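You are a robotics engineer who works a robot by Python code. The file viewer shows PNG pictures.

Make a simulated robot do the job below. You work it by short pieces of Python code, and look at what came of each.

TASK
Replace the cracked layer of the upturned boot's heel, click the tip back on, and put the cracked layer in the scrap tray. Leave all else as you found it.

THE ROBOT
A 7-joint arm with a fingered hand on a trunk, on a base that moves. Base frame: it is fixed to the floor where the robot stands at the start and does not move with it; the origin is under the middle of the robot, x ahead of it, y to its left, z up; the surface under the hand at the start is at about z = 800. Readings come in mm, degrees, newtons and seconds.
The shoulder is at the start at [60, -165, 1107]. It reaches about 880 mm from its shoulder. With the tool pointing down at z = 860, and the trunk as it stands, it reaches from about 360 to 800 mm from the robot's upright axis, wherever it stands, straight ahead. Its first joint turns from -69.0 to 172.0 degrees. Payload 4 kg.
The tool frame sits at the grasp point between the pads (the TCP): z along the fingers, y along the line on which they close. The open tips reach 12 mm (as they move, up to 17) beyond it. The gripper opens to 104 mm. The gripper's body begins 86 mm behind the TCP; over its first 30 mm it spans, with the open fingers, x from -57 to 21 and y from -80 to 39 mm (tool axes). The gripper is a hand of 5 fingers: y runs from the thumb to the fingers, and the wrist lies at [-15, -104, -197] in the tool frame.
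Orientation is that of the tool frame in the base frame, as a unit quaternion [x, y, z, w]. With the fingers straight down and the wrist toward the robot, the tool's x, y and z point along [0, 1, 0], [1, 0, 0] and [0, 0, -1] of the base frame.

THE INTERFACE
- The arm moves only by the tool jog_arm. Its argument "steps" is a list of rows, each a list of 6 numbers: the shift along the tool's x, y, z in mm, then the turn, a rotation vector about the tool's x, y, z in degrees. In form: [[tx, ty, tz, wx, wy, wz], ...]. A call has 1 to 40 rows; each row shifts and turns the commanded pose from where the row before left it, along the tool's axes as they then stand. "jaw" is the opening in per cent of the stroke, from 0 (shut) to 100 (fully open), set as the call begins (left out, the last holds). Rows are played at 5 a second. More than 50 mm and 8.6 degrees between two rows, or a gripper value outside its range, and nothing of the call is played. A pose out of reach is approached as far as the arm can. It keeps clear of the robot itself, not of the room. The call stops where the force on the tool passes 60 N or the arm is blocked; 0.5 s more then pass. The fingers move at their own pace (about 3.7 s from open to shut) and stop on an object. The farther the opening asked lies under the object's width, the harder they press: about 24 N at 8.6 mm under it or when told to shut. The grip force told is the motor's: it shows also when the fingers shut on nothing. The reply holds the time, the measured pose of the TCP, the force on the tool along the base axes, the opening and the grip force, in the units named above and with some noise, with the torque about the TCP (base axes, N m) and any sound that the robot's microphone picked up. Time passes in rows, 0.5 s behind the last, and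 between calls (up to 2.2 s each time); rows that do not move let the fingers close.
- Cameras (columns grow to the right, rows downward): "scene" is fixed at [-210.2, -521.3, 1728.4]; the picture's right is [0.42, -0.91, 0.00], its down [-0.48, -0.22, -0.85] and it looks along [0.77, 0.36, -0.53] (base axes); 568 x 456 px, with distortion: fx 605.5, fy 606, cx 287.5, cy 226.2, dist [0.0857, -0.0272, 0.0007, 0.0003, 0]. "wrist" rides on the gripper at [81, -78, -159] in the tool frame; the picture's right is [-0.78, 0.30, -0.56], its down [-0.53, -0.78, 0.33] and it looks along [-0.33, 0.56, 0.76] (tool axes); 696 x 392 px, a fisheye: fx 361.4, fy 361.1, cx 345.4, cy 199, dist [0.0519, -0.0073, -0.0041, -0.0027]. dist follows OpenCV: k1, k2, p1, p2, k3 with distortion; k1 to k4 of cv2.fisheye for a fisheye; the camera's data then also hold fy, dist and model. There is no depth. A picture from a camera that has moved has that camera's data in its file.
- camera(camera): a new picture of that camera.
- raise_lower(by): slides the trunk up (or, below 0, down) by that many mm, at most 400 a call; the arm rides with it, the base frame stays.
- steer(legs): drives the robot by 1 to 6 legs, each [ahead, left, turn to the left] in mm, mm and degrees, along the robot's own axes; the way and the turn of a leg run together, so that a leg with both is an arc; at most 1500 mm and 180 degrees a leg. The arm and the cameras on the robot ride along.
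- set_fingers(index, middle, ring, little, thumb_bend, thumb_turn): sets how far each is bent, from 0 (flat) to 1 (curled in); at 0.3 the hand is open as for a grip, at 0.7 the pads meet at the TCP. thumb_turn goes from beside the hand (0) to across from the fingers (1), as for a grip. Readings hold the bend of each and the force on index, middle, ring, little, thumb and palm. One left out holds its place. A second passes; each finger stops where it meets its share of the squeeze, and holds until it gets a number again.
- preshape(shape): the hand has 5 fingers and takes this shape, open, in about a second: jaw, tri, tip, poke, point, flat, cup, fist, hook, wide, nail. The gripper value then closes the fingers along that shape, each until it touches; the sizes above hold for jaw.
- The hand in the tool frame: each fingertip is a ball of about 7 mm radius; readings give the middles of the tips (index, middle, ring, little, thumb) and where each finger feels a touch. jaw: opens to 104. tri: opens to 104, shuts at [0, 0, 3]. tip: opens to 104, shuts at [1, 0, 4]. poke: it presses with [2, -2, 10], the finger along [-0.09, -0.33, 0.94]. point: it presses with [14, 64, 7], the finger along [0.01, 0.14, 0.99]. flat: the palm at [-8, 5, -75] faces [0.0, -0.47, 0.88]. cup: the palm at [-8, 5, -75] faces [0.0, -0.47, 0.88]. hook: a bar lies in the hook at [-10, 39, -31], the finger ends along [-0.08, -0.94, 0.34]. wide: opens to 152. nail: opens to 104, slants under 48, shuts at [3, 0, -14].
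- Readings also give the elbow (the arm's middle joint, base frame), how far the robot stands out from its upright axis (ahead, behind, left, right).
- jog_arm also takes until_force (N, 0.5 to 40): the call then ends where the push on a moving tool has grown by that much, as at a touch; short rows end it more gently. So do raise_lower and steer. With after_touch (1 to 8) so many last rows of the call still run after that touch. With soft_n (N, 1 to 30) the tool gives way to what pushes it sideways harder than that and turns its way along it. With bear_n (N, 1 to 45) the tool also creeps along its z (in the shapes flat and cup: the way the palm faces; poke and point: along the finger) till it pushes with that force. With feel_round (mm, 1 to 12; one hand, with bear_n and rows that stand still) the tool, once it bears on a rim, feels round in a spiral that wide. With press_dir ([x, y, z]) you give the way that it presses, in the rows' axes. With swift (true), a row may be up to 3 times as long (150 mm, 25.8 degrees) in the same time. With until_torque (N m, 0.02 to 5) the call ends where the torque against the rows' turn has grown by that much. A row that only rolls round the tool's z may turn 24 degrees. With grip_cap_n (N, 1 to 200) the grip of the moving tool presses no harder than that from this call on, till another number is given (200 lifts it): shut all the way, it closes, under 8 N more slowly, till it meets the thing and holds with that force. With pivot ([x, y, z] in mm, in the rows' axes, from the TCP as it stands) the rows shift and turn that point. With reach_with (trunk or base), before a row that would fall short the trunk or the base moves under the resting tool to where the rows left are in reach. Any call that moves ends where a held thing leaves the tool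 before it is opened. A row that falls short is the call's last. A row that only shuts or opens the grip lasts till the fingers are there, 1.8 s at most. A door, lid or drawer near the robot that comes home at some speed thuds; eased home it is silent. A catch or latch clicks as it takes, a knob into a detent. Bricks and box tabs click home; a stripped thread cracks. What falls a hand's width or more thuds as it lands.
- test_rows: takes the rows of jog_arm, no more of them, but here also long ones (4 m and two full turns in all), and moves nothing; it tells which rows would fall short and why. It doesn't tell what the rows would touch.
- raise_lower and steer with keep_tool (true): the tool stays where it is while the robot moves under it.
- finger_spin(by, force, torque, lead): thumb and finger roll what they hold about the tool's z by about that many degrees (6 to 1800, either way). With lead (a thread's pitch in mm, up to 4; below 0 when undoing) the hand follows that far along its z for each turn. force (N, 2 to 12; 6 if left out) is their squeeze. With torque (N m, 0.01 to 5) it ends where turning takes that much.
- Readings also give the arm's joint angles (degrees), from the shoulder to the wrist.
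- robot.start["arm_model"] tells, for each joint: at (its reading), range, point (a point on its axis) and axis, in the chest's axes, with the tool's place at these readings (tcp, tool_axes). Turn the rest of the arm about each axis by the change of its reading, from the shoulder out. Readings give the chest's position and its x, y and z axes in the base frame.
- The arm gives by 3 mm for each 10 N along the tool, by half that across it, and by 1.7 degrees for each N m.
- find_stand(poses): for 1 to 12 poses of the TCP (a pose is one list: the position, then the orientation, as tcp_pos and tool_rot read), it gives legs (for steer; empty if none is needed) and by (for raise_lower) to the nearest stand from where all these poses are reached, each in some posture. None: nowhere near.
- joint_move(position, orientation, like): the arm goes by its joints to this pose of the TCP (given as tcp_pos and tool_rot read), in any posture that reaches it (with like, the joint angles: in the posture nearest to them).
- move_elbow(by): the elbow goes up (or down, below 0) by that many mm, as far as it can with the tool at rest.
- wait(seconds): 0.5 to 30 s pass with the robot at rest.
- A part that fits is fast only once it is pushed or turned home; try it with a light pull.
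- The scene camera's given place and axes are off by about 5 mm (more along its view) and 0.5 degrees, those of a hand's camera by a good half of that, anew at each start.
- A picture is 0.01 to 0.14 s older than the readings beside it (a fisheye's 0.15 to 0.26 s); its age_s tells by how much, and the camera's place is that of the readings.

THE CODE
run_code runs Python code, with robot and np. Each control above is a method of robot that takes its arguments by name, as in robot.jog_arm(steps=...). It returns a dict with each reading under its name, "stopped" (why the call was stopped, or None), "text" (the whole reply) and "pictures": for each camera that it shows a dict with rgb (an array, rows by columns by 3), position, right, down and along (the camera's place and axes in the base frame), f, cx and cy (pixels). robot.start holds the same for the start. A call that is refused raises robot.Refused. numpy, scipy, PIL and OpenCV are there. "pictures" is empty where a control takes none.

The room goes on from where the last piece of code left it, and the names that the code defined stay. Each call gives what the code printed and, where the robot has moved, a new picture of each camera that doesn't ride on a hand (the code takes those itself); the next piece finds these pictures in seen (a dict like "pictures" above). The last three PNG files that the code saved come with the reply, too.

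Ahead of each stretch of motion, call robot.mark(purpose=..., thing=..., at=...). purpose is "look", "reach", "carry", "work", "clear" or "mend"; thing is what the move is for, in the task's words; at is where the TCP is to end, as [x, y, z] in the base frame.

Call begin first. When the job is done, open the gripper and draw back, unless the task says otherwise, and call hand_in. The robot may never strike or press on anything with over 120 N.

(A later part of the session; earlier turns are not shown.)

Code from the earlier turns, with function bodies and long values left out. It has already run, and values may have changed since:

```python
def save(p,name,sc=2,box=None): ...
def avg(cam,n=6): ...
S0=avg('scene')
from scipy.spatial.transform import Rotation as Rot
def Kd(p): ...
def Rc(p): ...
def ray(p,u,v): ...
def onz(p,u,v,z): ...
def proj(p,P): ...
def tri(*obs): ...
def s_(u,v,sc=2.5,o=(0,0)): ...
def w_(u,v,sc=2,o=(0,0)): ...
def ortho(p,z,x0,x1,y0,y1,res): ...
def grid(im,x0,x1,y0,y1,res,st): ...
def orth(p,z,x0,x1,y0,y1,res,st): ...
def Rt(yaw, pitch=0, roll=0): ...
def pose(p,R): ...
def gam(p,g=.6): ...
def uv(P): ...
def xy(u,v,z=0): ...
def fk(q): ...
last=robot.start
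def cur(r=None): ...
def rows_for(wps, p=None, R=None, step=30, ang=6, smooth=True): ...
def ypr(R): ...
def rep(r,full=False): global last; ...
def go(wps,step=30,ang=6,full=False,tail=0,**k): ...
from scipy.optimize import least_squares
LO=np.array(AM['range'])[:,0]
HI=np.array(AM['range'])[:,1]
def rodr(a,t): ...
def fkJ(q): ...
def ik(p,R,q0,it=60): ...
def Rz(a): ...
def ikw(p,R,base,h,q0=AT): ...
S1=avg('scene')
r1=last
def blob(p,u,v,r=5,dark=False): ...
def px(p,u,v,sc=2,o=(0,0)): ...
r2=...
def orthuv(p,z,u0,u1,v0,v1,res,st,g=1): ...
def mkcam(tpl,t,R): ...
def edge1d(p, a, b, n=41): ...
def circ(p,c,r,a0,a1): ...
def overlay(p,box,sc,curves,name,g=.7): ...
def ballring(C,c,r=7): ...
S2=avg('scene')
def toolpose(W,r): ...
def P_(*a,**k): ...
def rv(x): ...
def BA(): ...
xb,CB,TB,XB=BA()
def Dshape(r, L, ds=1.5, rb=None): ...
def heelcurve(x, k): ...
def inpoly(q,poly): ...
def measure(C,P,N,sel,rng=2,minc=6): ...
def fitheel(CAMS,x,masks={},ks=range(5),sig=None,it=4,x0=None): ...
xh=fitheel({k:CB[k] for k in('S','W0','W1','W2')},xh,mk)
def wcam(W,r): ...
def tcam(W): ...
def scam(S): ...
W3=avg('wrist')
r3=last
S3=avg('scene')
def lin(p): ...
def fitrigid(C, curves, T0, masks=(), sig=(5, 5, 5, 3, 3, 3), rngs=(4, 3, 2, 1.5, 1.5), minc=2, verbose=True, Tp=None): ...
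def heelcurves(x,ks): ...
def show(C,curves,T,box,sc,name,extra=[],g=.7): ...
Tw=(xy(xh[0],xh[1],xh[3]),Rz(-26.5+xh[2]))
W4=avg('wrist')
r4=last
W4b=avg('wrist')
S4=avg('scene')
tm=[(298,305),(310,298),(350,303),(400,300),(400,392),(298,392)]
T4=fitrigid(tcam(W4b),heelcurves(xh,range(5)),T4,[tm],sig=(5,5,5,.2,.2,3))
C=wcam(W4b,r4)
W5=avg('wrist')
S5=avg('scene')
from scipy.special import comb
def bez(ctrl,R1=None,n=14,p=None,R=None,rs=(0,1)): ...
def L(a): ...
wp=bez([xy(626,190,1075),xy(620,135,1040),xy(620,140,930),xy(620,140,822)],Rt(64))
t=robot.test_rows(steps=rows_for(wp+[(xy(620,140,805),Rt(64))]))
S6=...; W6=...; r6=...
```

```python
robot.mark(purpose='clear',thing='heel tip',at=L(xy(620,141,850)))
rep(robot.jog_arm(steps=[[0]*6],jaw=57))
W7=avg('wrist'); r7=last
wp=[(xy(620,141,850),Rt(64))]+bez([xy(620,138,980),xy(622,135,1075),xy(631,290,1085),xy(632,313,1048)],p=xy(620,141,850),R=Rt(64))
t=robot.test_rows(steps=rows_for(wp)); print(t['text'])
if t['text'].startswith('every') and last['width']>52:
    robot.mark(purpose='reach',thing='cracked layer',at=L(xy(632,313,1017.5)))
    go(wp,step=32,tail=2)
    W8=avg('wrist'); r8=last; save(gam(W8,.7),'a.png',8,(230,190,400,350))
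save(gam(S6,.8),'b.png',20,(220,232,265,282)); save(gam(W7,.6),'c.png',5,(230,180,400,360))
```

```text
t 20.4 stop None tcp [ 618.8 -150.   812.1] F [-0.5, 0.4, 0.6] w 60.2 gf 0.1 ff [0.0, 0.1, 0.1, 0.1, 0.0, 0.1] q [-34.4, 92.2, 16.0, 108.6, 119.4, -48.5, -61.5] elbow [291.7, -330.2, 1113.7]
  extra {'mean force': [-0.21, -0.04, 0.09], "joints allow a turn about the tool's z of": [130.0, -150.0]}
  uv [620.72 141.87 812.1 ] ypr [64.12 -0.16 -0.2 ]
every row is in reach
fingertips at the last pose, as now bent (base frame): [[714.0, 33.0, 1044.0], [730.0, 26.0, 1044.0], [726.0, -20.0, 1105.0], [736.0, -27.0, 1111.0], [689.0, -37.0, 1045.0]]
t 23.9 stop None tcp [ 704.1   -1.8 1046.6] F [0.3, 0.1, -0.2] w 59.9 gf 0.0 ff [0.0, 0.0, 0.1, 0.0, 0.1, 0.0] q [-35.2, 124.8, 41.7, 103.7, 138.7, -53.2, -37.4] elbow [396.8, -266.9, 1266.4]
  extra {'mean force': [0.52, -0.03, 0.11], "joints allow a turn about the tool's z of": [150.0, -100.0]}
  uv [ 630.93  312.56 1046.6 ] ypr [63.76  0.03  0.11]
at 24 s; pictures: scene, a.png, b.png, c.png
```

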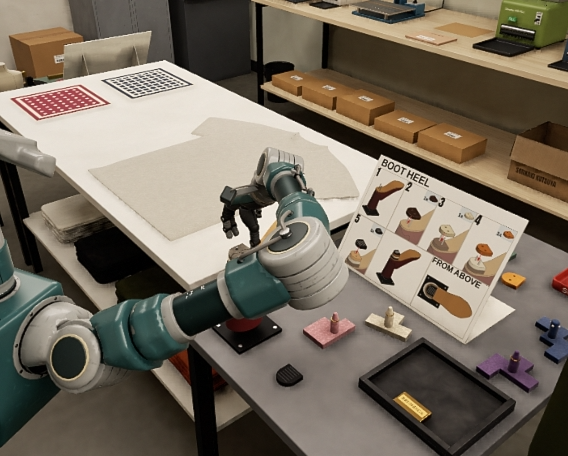

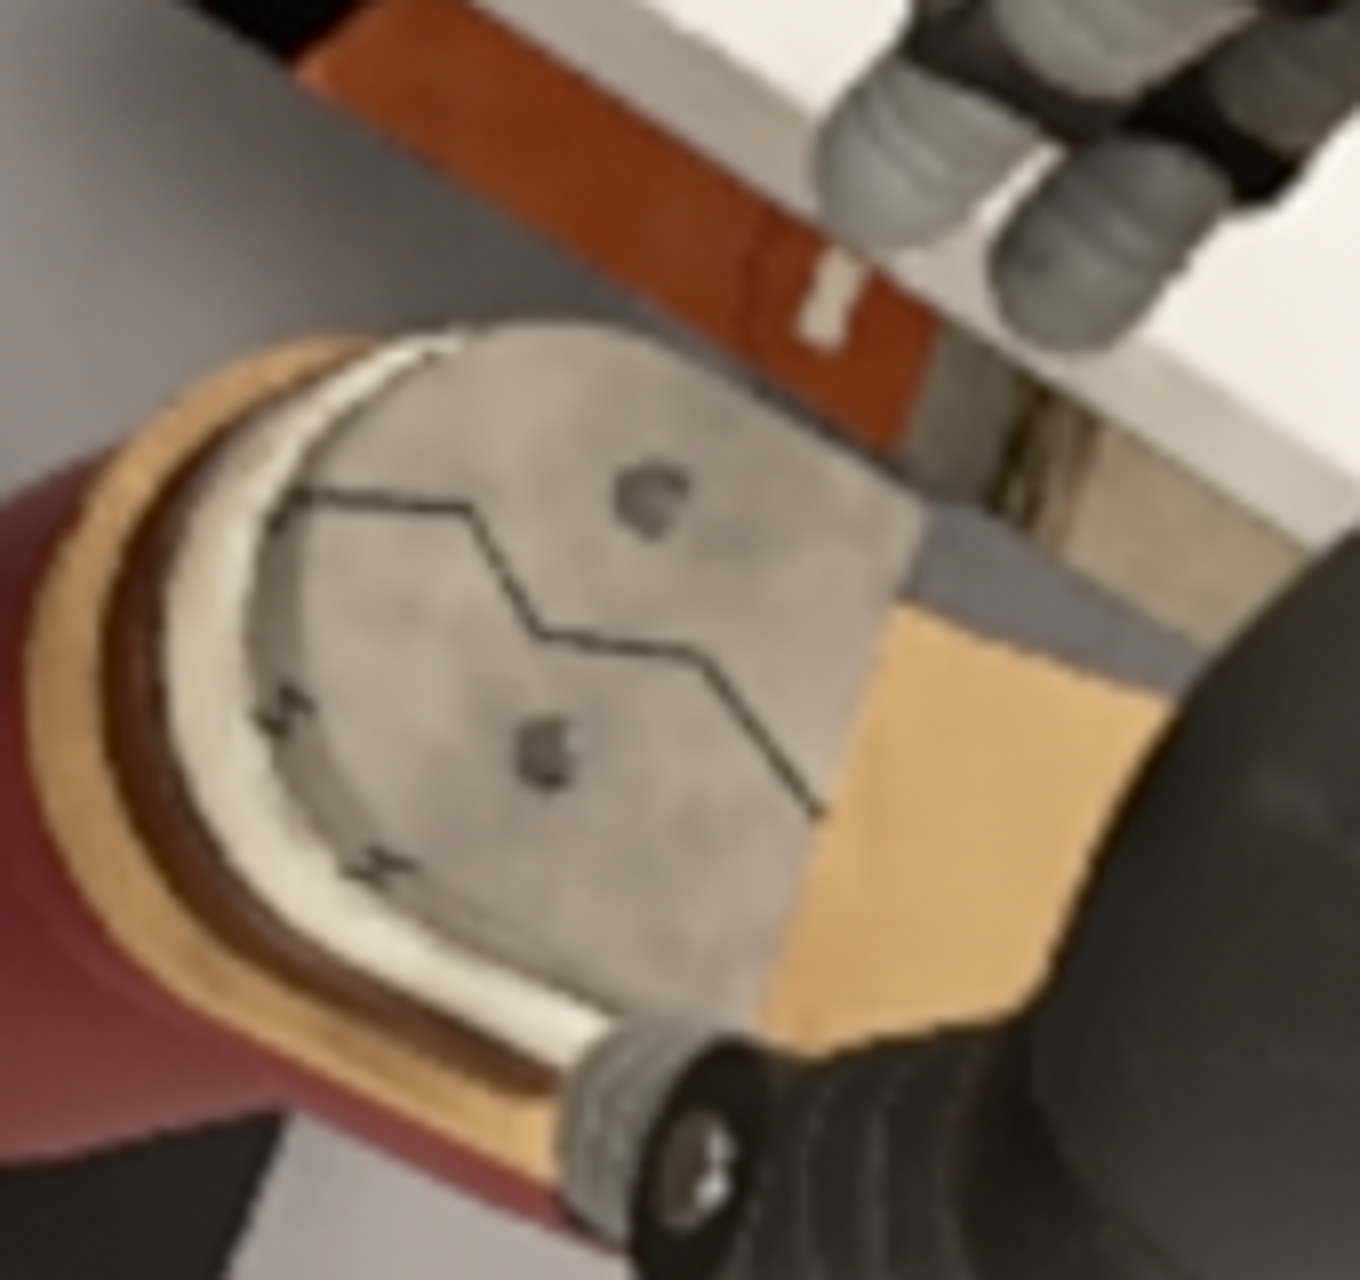

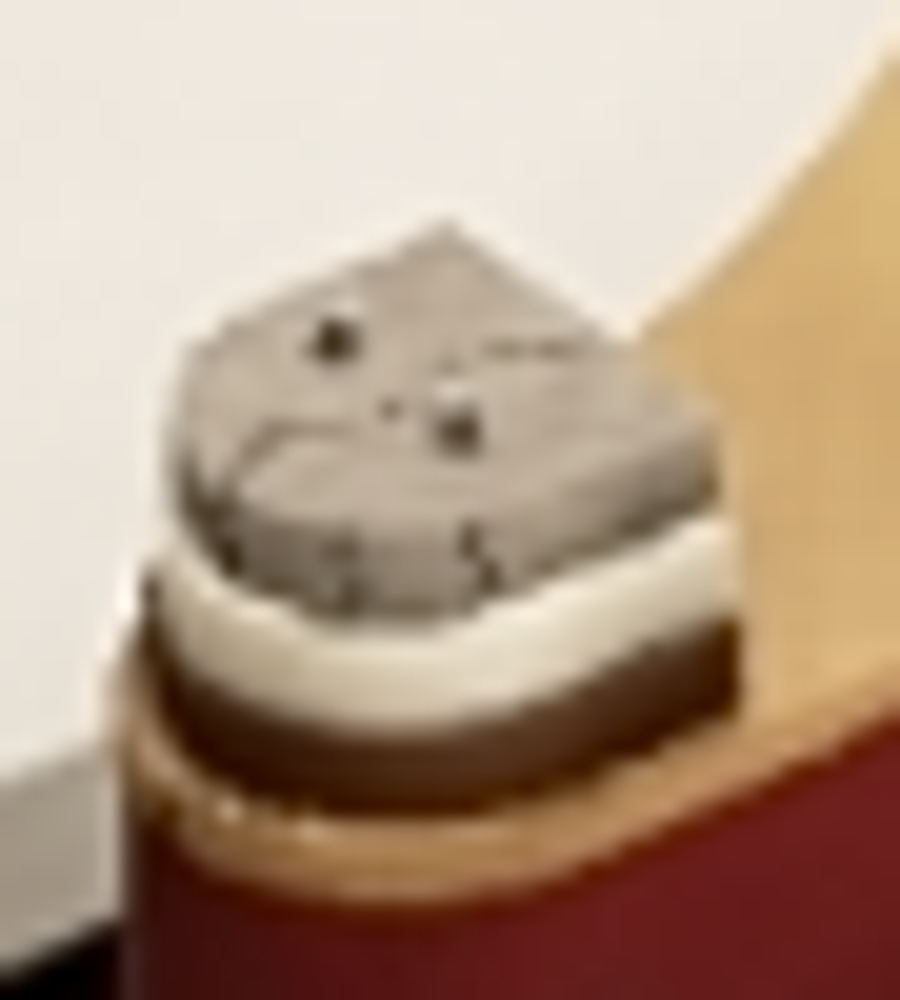

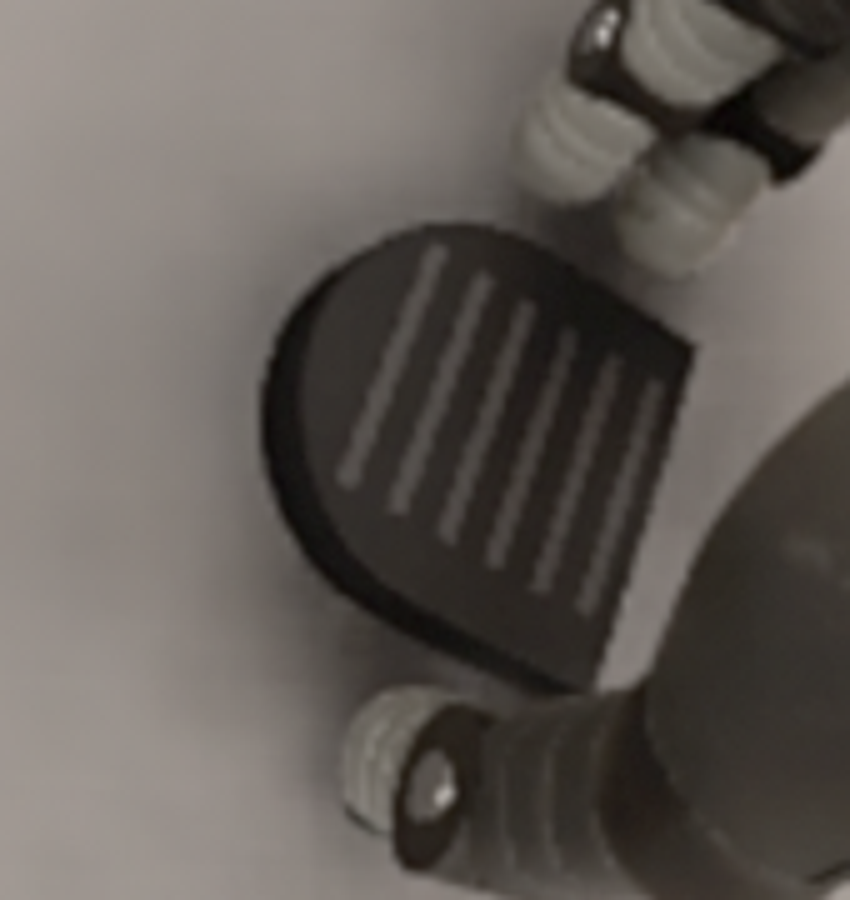

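```python
def ring(r,L_,z,mode,rb=None):
    P,N=Dshape(r,L_,rb=rb);P[:,2]=z;return (P,N,mode)
def heel_in_tool(W,r):
    p,R=toolpose(W,r); return (R.T@(Tw[0]-p),R.T@Tw[1])
cv3=[ring(23.8,24,-9.9,'all')]+heelcurves(xh,[2,3,4])
tm8=[(298,320),(312,313),(350,313),(400,300),(400,392),(296,392)]
T0=heel_in_tool(W8,r8); T8=fitrigid(tcam(W8),cv3,T0,[tm8],sig=(5,5,5,.2,.2,3)); print(T0[0],T8[0],np.degrees(np.arctan2(T8[1][1,0],-T8[1][0,0])))
show(tcam(W8),cv3,T8,(230,190,400,350),7,'a.png')
```

```text
fit d [ 0.96  1.72  3.6  -0.04 -0.22 -0.22] medres 0.25 n 153
[ 5.36  0.96 17.91] [ 6.32  2.68 21.51] 0.556935102663407
at 24 s; pictures: a.png
```

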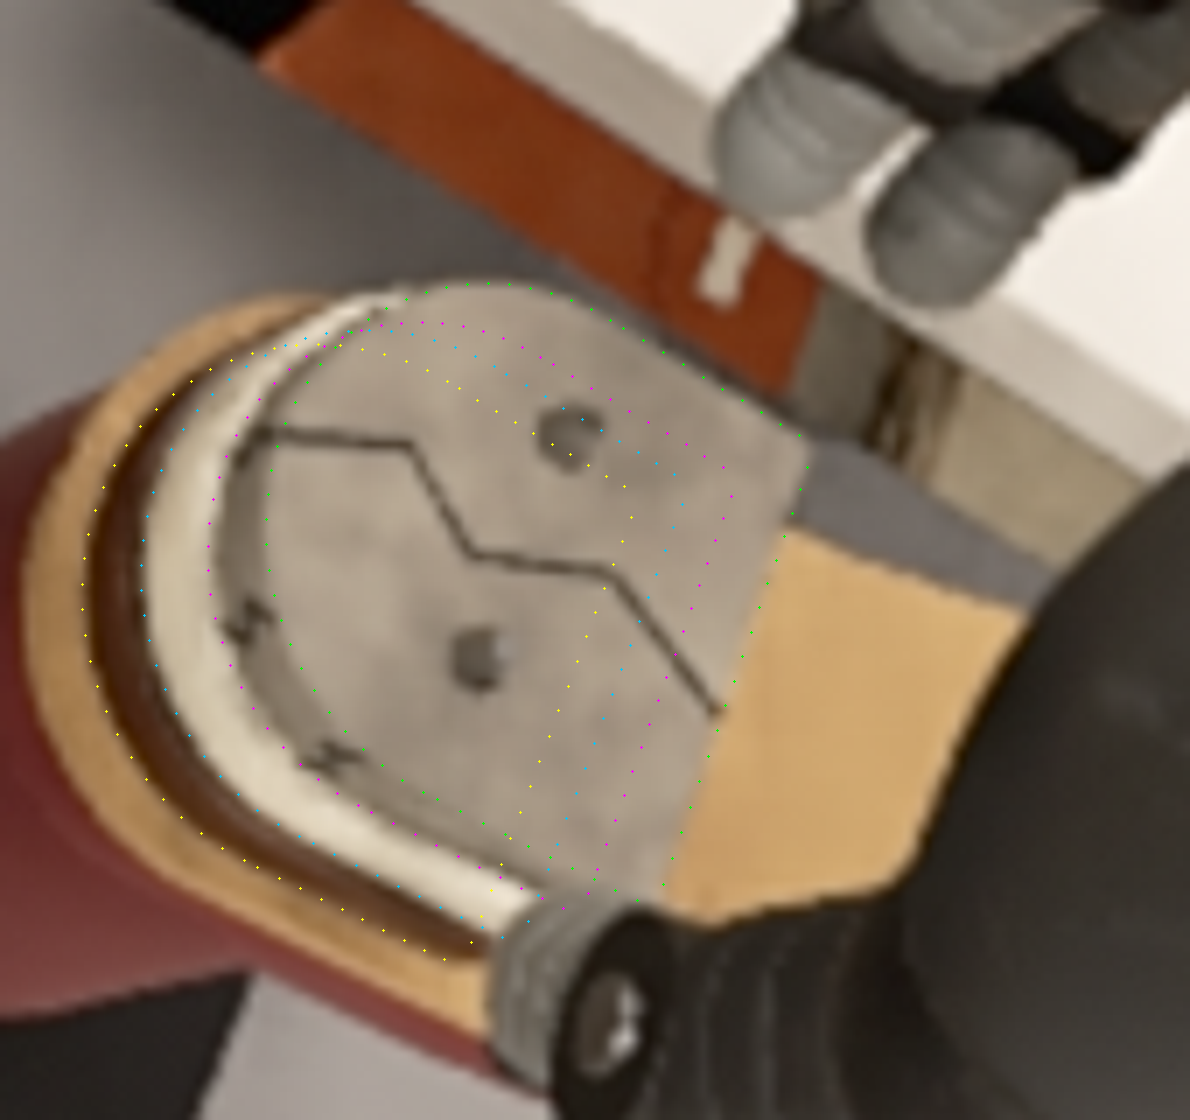

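```python
def lineto(d,w,rot=(0,0,0)):
    w=np.array(w,float);w/=w.sum(); return [[float(a*k) for a in list(d)+list(rot)] for k in w]
ZR=[[0.]*6]
rep(robot.jog_arm(steps=lineto([1.3,0.8,29.3],[2,4,4,3,1.5])))
rep(robot.jog_arm(steps=ZR*2,jaw=0,grip_cap_n=14)); print(last['fingertips'])
W9=avg('wrist'); r9=last
T9=fitrigid(tcam(W9),cv3,(T8[0]-[1.3,.8,29.3],T8[1]),[tm],sig=(5,5,5,.2,.2,3)); print(T9[0])
show(tcam(W9),cv3,T9,(230,180,400,350),7,'a.png')
```

```text
t 25.3 stop None tcp [ 704.6   -1.  1017.5] F [0.8, 0.1, 0.1] w 59.9 gf 0.1 ff [0.0, 0.0, 0.0, 0.0, 0.0, 0.0] q [-37.5, 124.2, 40.5, 105.8, 136.8, -49.5, -37.7] elbow [400.2, -265.5, 1259.4]
  extra {"joints allow a turn about the tool's z of": [150.0, -110.0]}
  uv [ 631.02  313.5  1017.5 ] ypr [63.76  0.    0.  ]
t 27.0 stop None tcp [ 704.7   -0.8 1018. ] F [-0.6, 0.1, 1.2] w 41.3 gf 13.5 ff [7.0, 6.6, 0.0, 0.0, 12.7, 0.0] q [-37.5, 124.2, 40.5, 105.8, 136.8, -49.5, -37.7] elbow [400.2, -265.5, 1259.4]
  extra {'mean force': [0.29, 0.2, 0.37], 'touch': [[8.9, 23.0, 4.1], [-9.2, 22.5, 3.8], None, None, [0.8, -24.8, 2.7]], "joints allow a turn about the tool's z of": [150.0, -110.0]}
  uv [ 631.02  313.72 1018.  ] ypr [63.76  0.    0.  ]
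[[9.0, 27.3, 4.2], [-8.9, 28.2, 4.0], [-25.5, -6.4, -62.1], [-36.1, -6.8, -67.8], [0.1, -30.4, 3.0]]
fit d [-0.6  -1.14 -0.9   0.04  0.02 -0.35] medres 0.24 n 118
[ 4.42  0.74 -8.69]
at 27 s; pictures: scene, a.png
```

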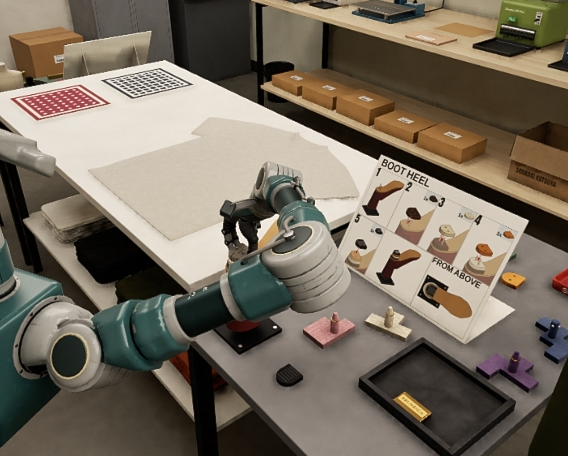

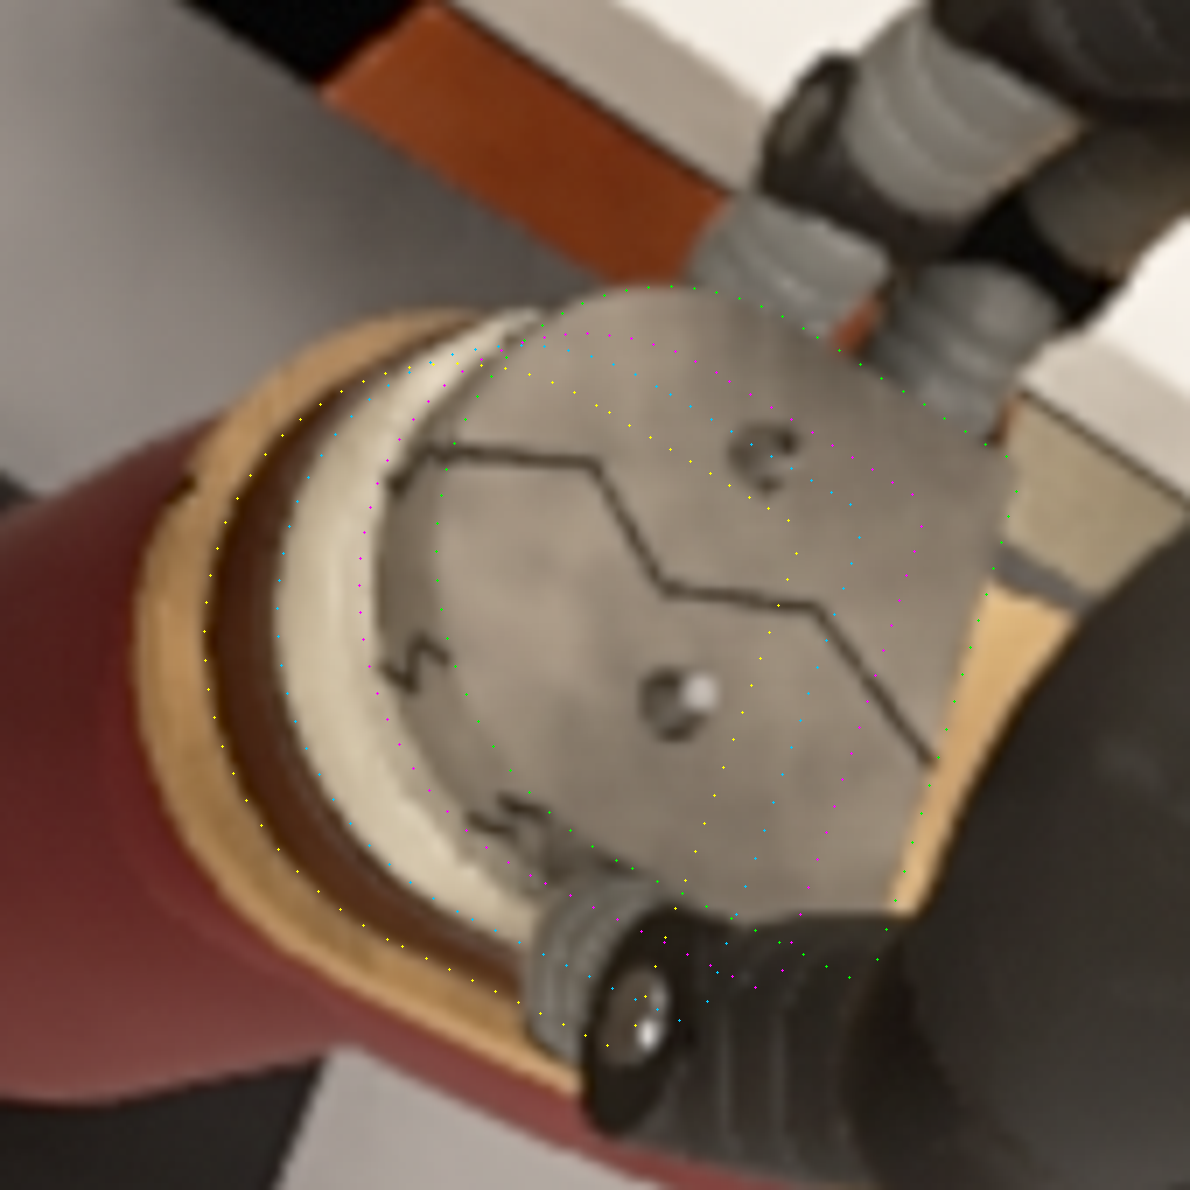

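```python
robot.mark(purpose='work',thing='cracked layer',at=[704.7,-0.8,1058.])
rep(robot.jog_arm(steps=lineto([0,0,-42],[2,3,4,4,4,5,5,5,5,5])+ZR*2,until_force=20),True)
W10=avg('wrist'); r10=last; S10=avg('scene')
save(gam(W10,.7),'a.png',6,(210,180,400,370))
```

```text
time_s: 29.6
tcp_pos: [705.3, -2.8, 1059.6]
tool_rot: [0.227, 0.974, 0.0, 0.0]
wrist_force: [-0.1, -0.2, -1.1]
mean force: [0.2, 0.06, 0.2]
ft_torque: [0.01, -0.01, -0.02]
width: 41.2
gripper_force: 14.4
shape: tri
bend: [0.54, 0.54, 1.0, 1.0, 0.55, 1.0]
finger forces: [6.9, 6.2, 0.1, 0.0, 13.0, 0.1]
fingertips: [[9.0, 27.3, 4.2], [-8.9, 28.2, 4.0], [-24.8, -4.9, -65.5], [-37.3, -5.0, -70.8], [0.1, -30.4, 3.0]]
touch: [[7.9, 23.0, 4.2], [-9.7, 22.6, 3.6], -, -, [0.0, -24.4, 2.7]]
joint angles: [-34.6, 125.3, 42.8, 102.7, 139.4, -54.9, -36.9]
elbow: [396.8, -265.3, 1267.9]
joints allow a turn about the tool's z of: [150.0, -100.0]
trunk travel left (down, up): [-602.0, 308.0]
robot x, y, heading: [208.1, 172.9, -0.0]
stands out: [565.0, 240.0, 240.0, 519.0]
chest position: [208.5, 168.2, 1108.0]
chest axes: [[1.0, -0.0018, -0.0021], [0.0018, 1.0, 0.0031], [0.0021, -0.0031, 1.0]]
  uv [ 632.45  312.2  1059.6 ] ypr [63.76  0.    0.  ]
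at 30 s; pictures: scene, a.png
```

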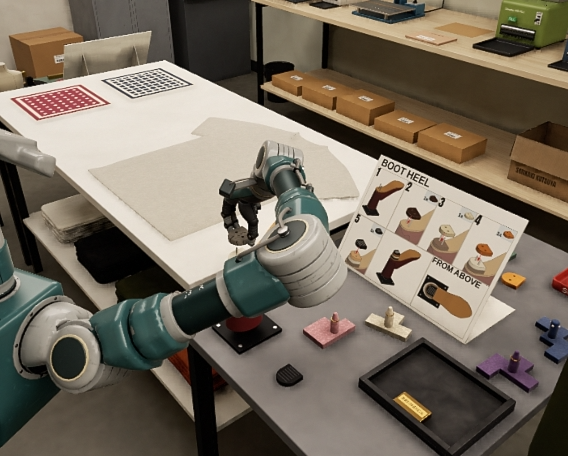

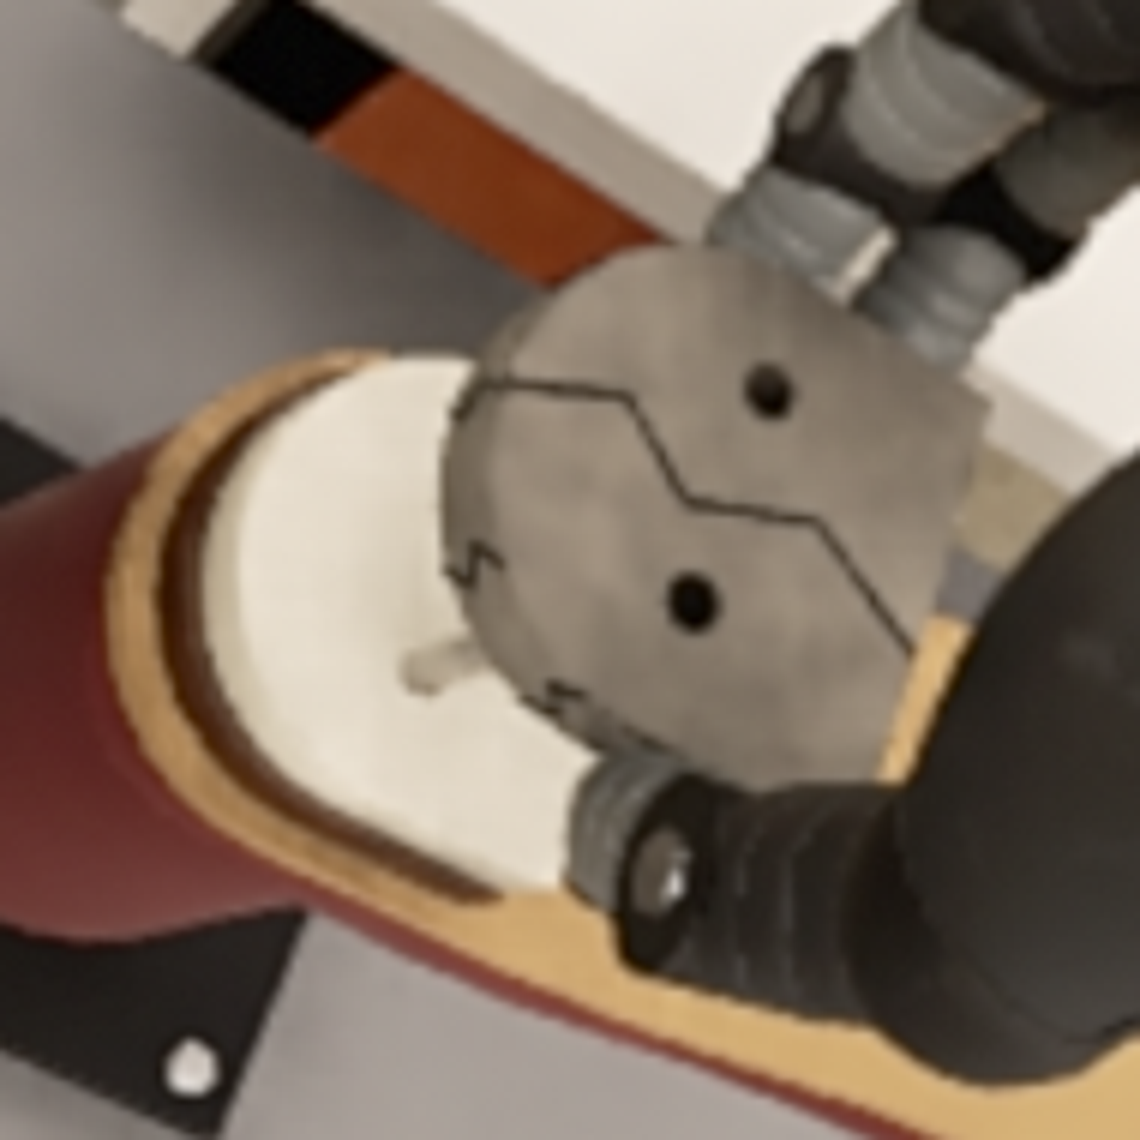

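```python
Sm=scam(S1); Sm['rgb']=(S0['rgb']+S1['rgb']+S2['rgb']+S3['rgb']+S10['rgb'])/5
save(orthuv(Sm,812,1150,1400,-110,140,.25,20),'a.png',1)
C6=wcam(W6,r6);C4=wcam(W4,r4);C2=CB['W2']
for n,a,b,c in[('estop',(137,193),(60,377),(71,398)),('white',(85,386),(30,558),(46,571))]:
    X,e=tri(px(C6,*a),px(C4,*b),px(C2,*c)); print(n,X-[208,173,0],e)
for z in (250,300): print([ (onz(*px(C6,*a),z)-[208,173,0]).round() for a in [(198,225),(165,420),(0,478),(0,110),(115,462)]])
save(np.hstack([orthuv(CB['W0'],0,-600,3400,-2500,1000,4,200,.6),orthuv(CB['W1'],0,-600,3400,-2500,1000,4,200,.6)]),'b.png',1)
save(np.hstack([orthuv(CB['W2'],0,-1200,3400,-400,4000,5,200,.6),orthuv(CB['S'],0,-1200,3400,-400,4000,5,200,.6)]),'c.png',1)
```

```text
estop [120.44 110.43 240.78] [0.9, 0.4, 1.3]
white [ 123.6  -114.05  243.55] [1.4, 0.1, 1.5]
[array([201.,  80., 250.]), array([ 213., -137.,  250.]), array([  59., -216.,  250.]), array([-79., 178., 250.]), array([ 171., -185.,  250.])]
[array([208.,  50., 300.]), array([ 219., -152.,  300.]), array([  76., -226.,  300.]), array([-52., 141., 300.]), array([ 180., -197.,  300.])]
at 30 s; pictures: a.png, b.png, c.png
```

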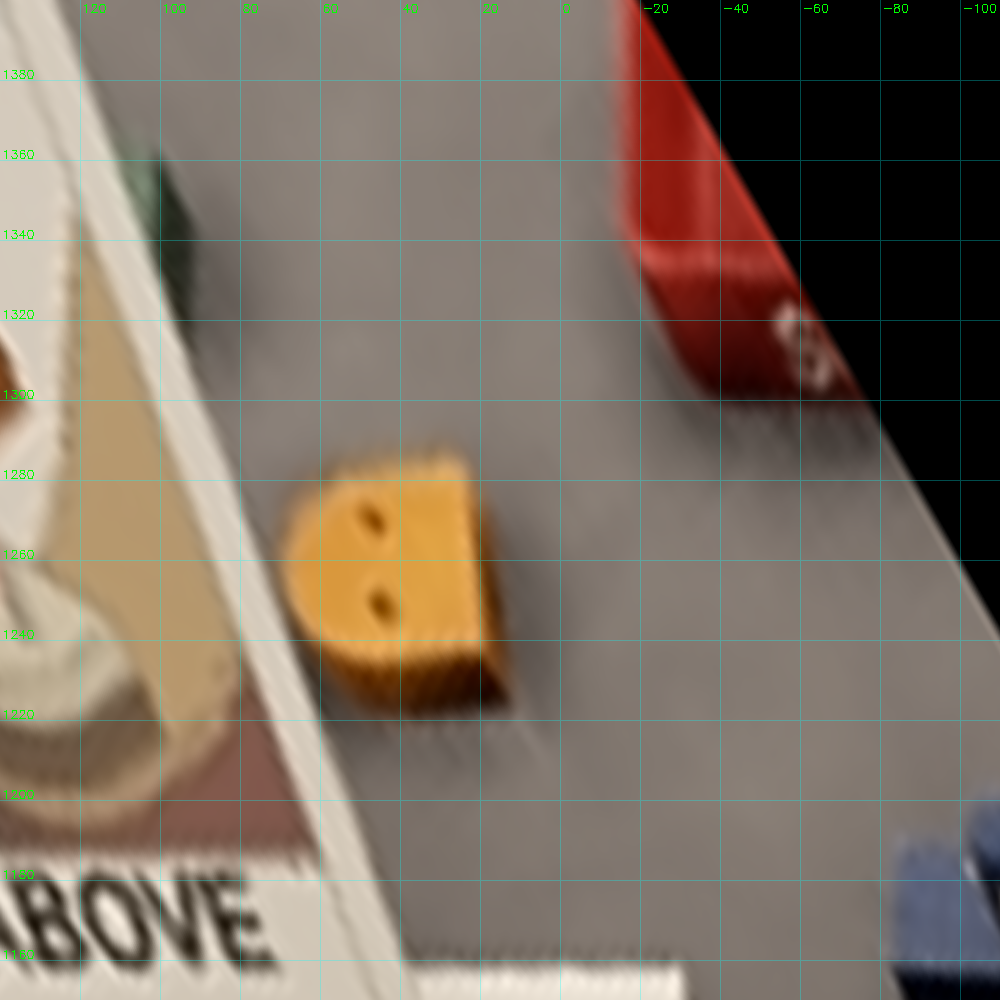

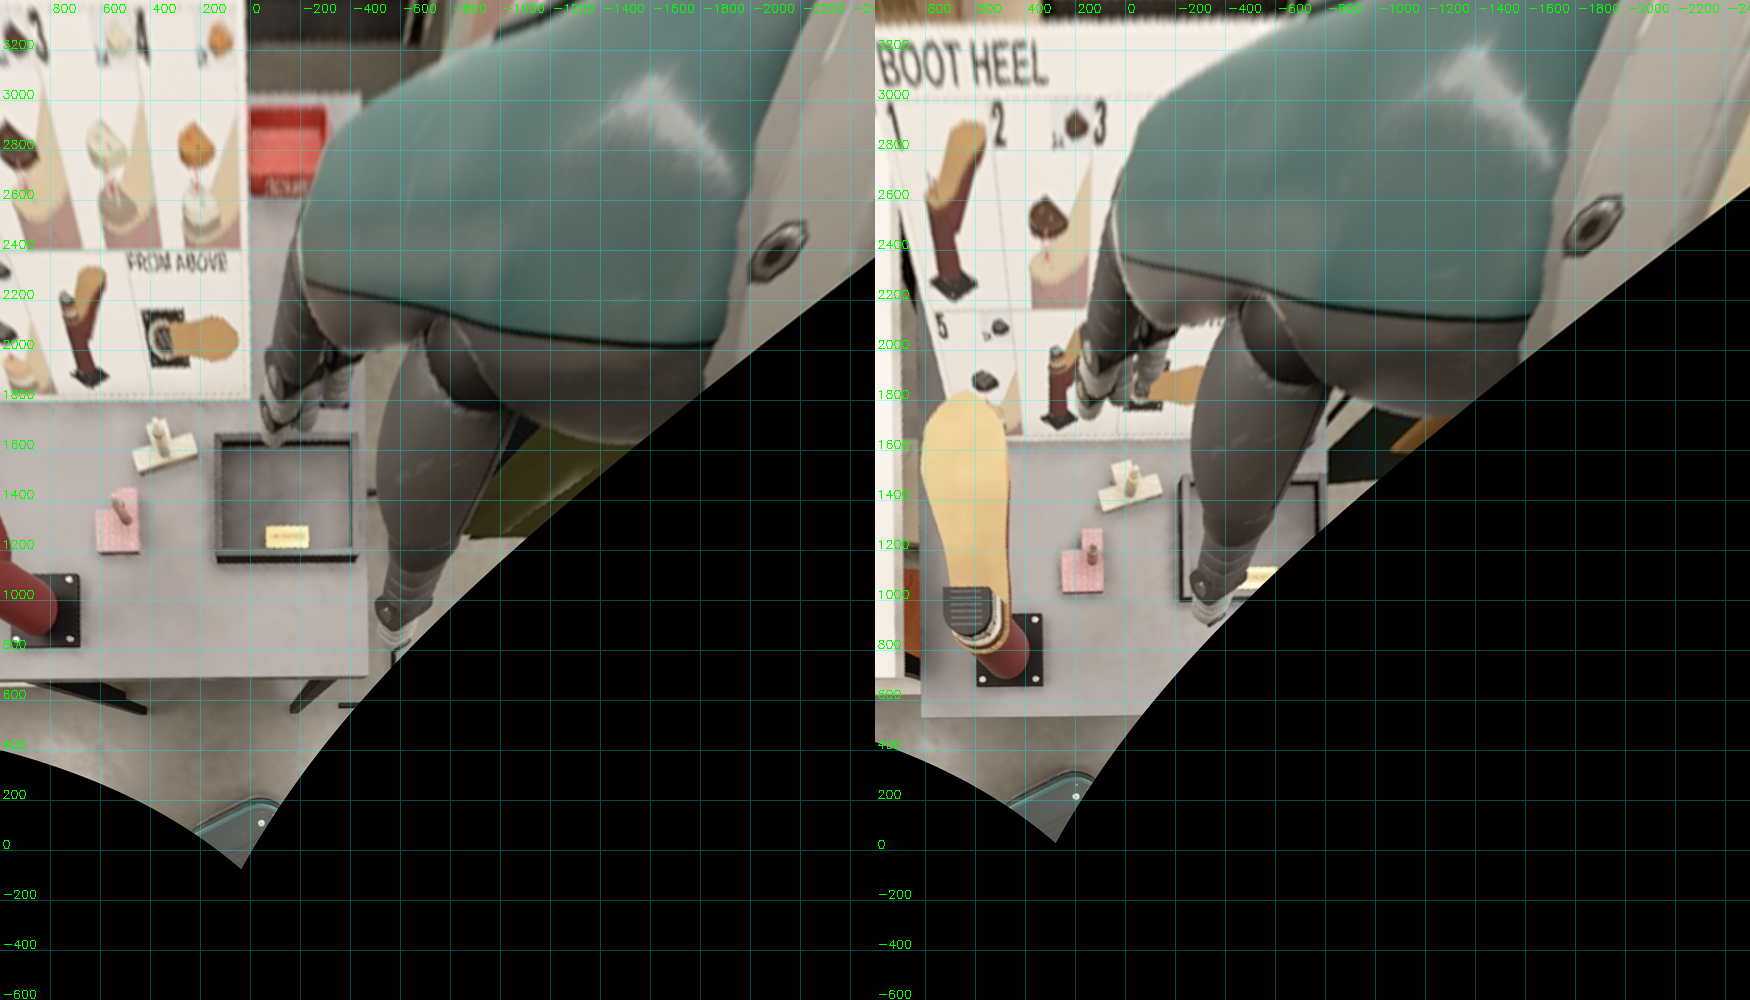

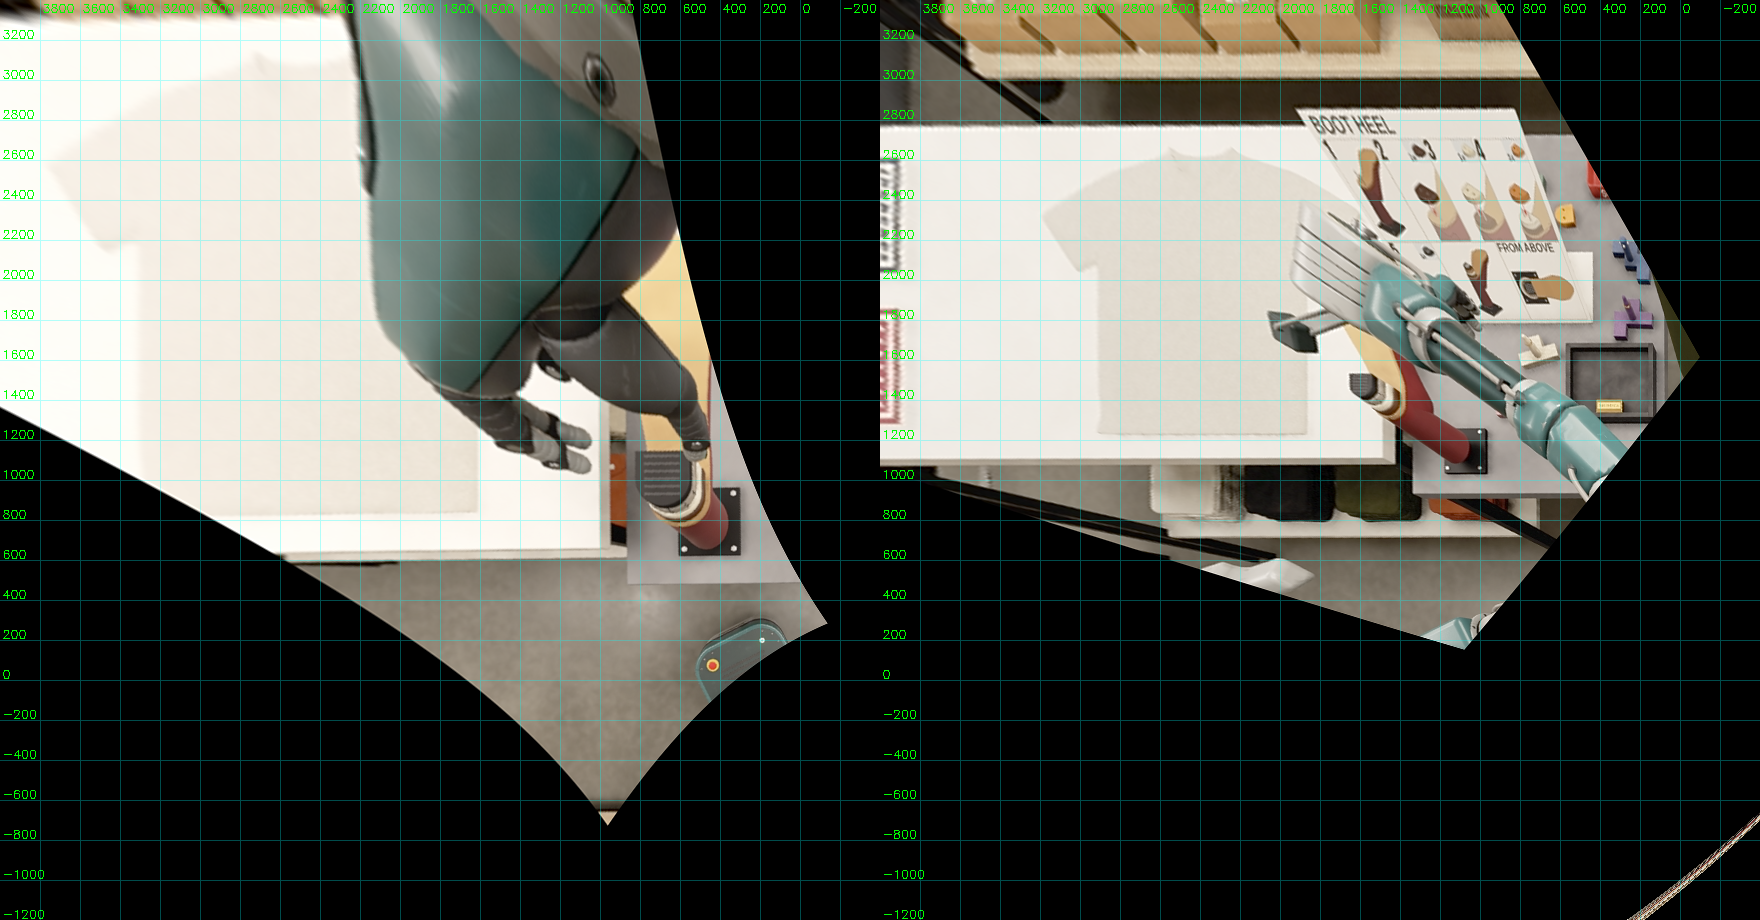

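```python
def ik_el(p,R,q0,elb,w=.3):
    f=lambda q:(lambda o:np.r_[(o[0]-p),300*Rot.from_matrix(R@o[1].T).as_rotvec(),w*.05*(o[2][3]-elb),.5*np.exp(-(q-LO)/8),.5*np.exp(-(HI-q)/8)])(fkJ(q))
    s=least_squares(f,np.clip(q0,LO+1,HI-1),bounds=(LO,HI)); return s.x,np.linalg.norm(s.fun[:6]),fkJ(s.x)[2]
def chest(r=None):
    r=r or last; return np.array(r['chest position']),np.array(r['chest axes']).T
qn=np.array(last['joint angles']); o,A=chest()
for tp,yw,pt in [([450,-40,1130],30,35),([460,-20,1100],30,40),([420,0,1130],35,30)]:
    q,e,ps=ik_el(np.array(tp),Rt(yw,pt),[0,30,0,110,90,-60,0],np.array([150,-260,-300]) ) if False else ik_el(np.array(tp)-[0,0,1107],Rt(yw,pt),np.array([0,30,0,110,90,-60,0.]),np.array([120,-270,-300]))
    print(tp,q.round(),round(e,1),'elbow',ps[3].round(),'wrist',ps[5].round())
    for t in np.linspace(0,1,9):
        pp,RR,ps,_=fkJ(qn+(q-qn)*t); print('   ',uv(A@pp+o).round(),ypr(RR).round(),uv(A@ps[3]+o).round())
```

```text
[450, -40, 1130] [  54.   18.  -10.  141.   44. -107.   25.] 0.1 elbow [ 334. -261. -173.] wrist [ 285. -152.  125.]
    [ 629.  316. 1061.] [64.  0. -0.] [ 472.  -58. 1270.]
    [ 638.  230. 1057.] [55.  2. -2.] [ 437. -123. 1227.]
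    [ 634.  176. 1036.] [47.  1. -2.] [ 411. -162. 1162.]
    [ 626.  159. 1008.] [41. -1. -1.] [ 403. -171. 1085.]
    [621. 178. 988.] [37. -4. -0.] [ 413. -149. 1010.]
    [616. 225. 987.] [34. -9. -0.] [438. -98. 949.]
    [ 604.  288. 1012.] [ 32. -15.  -1.] [472. -24. 913.]
    [ 579.  353. 1062.] [ 31. -24.  -1.] [505.  64. 908.]
    [ 533.  408. 1130.] [ 30. -35.   0.] [526. 159. 933.]
[460, -20, 1100] [ 44.  15. -13. 144.  33. -97.  20.] 0.1 elbow [ 300. -245. -225.] wrist [ 288. -136.   77.]
    [ 629.  316. 1061.] [64.  0. -0.] [ 472.  -58. 1270.]
    [ 641.  229. 1044.] [55.  2. -2.] [ 439. -122. 1224.]
    [ 639.  176. 1013.] [47.  2. -3.] [ 413. -161. 1157.]
    [632. 162. 977.] [42. -0. -3.] [ 401. -171. 1078.]
    [625. 185. 950.] [38. -4. -3.] [ 404. -150.  999.]
    [618. 237. 946.] [35. -9. -3.] [ 420. -101.  932.]
    [605. 305. 970.] [ 33. -17.  -3.] [446. -27. 887.]
    [ 579.  375. 1024.] [ 32. -28.  -3.] [471.  62. 870.]
    [ 532.  430. 1100.] [ 30. -40.   0.] [489. 158. 882.]
[420, 0, 1130] [  61.   14.  -16.  141.   48. -113.   31.] 0.1 elbow [ 357. -238. -145.] wrist [ 274. -121.  141.]
    [ 629.  316. 1061.] [64.  0. -0.] [ 472.  -58. 1270.]
    [ 635.  226. 1057.] [54.  2. -0.] [ 435. -125. 1226.]
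    [ 627.  173. 1033.] [46.  1.  1.] [ 410. -163. 1157.]
    [ 615.  161. 1003.] [40.  0.  3.] [ 404. -169. 1077.]
    [605. 187. 982.] [37. -2.  5.] [ 418. -142. 1001.]
    [595. 242. 983.] [35. -6.  5.] [449. -84. 944.]
    [ 578.  310. 1011.] [ 34. -12.   4.] [487.  -3. 916.]
    [ 544.  377. 1063.] [ 34. -20.   2.] [520.  92. 923.]
    [ 488.  430. 1130.] [ 35. -30.   0.] [537. 189. 961.]
at 30 s; pictures: none, as the robot has not moved
```

```python
def base(r=None): return np.array((r or last)['robot x, y, heading'],float)
def buv(r=None):
    b=base(r); return np.r_[uv(np.r_[b[:2],0])[:2],b[2]+26.5]
def leg(a,b):
    # a,b: (u,v,heading) in table coordinates -> one arc leg
    th=np.radians(b[2]-a[2]); h=np.radians(a[2]); d=np.array([[np.cos(h),np.sin(h)],[-np.sin(h),np.cos(h)]])@(np.array(b[:2],float)-a[:2])
    if abs(th)>1e-4: d=np.linalg.solve(np.array([[np.sin(th),-(1-np.cos(th))],[1-np.cos(th),np.sin(th)]])/th,d)
    return [float(d[0]),float(d[1]),float(np.degrees(th))]
def drive(*tg,**k):
    a=buv();legs=[]
    for b in tg:
        b=np.array(b,float); b[2]=a[2]+(b[2]-a[2]+180)%360-180; legs.append(leg(a,b));a=b
    print('legs',np.array(legs)); r=rep(robot.steer(legs=legs,**k)); print('  base uv',buv(),r['stands out']); return r
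tg=np.array([208+450,173-190,1170.])
wp=bez([[703,-3,1110],tg],Rt(25,20),rs=(.15,1))
t=robot.test_rows(steps=rows_for(wp)); print(t['text'])
if t['text'].startswith('every'):
    robot.mark(purpose='carry',thing='cracked layer',at=L(xy(1360,-95,825)))
    go(wp); print(last['stands out'])
    if last['stands out'][3]<600:
        drive((60,120,-35))
        W11=avg('wrist'); r11=last; save(gam(W11,.8),'a.png',2)
        save(orthuv(wcam(W11,r11),0,-1500,3400,-3500,1000,5,200,.6),'b.png',1)
```

```text
every row is in reach
fingertips at the last pose, as now bent (base frame): [[678.0, 3.0, 1176.0], [687.0, -12.0, 1177.0], [644.0, -50.0, 1230.0], [647.0, -62.0, 1236.0], [633.0, -27.0, 1158.0]]
t 32.1 stop None tcp [ 659.   -17.1 1171.4] F [-0.5, 0.6, 0.1] w 41.2 gf 14.5 ff [6.7, 6.5, 0.2, 0.1, 13.3, 0.1] q [8.4, 119.0, 20.7, 124.2, 112.2, -40.9, 21.9] elbow [260.6, -291.8, 1278.9]
  extra {'touch': [[7.6, 22.3, 3.7], [-8.6, 23.3, 4.0], None, None, [0.5, -25.2, 3.6]], "joints allow a turn about the tool's z of": [150.0, -190.0]}
  uv [ 597.39  278.74 1171.4 ] ypr [ 25.27 -19.82   0.15]
[505.0, 240.0, 240.0, 544.0]
legs [[ -41.46 -137.38  -61.5 ]]
t 35.4 stop None tcp [ 154.6 -409.4 1170.6] F [0.3, -0.2, -1.1] w 41.2 gf 13.4 ff [6.7, 6.7, 0.0, 0.1, 13.4, 0.0] q [8.7, 119.4, 20.5, 124.6, 111.5, -40.6, 22.9] elbow [-274.0, -187.1, 1281.5]
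  extra {'touch': [[7.7, 23.2, 4.0], [-9.3, 23.3, 3.9], None, None, [0.1, -25.5, 2.8]]}
  uv [ 321.03 -297.4  1170.6 ] ypr [-36.64 -20.04  -0.15]
  base uv [ 59.12 118.31 -35.1 ] [504.0, 240.0, 240.0, 542.0]
at 35 s; pictures: scene, a.png, b.png
```

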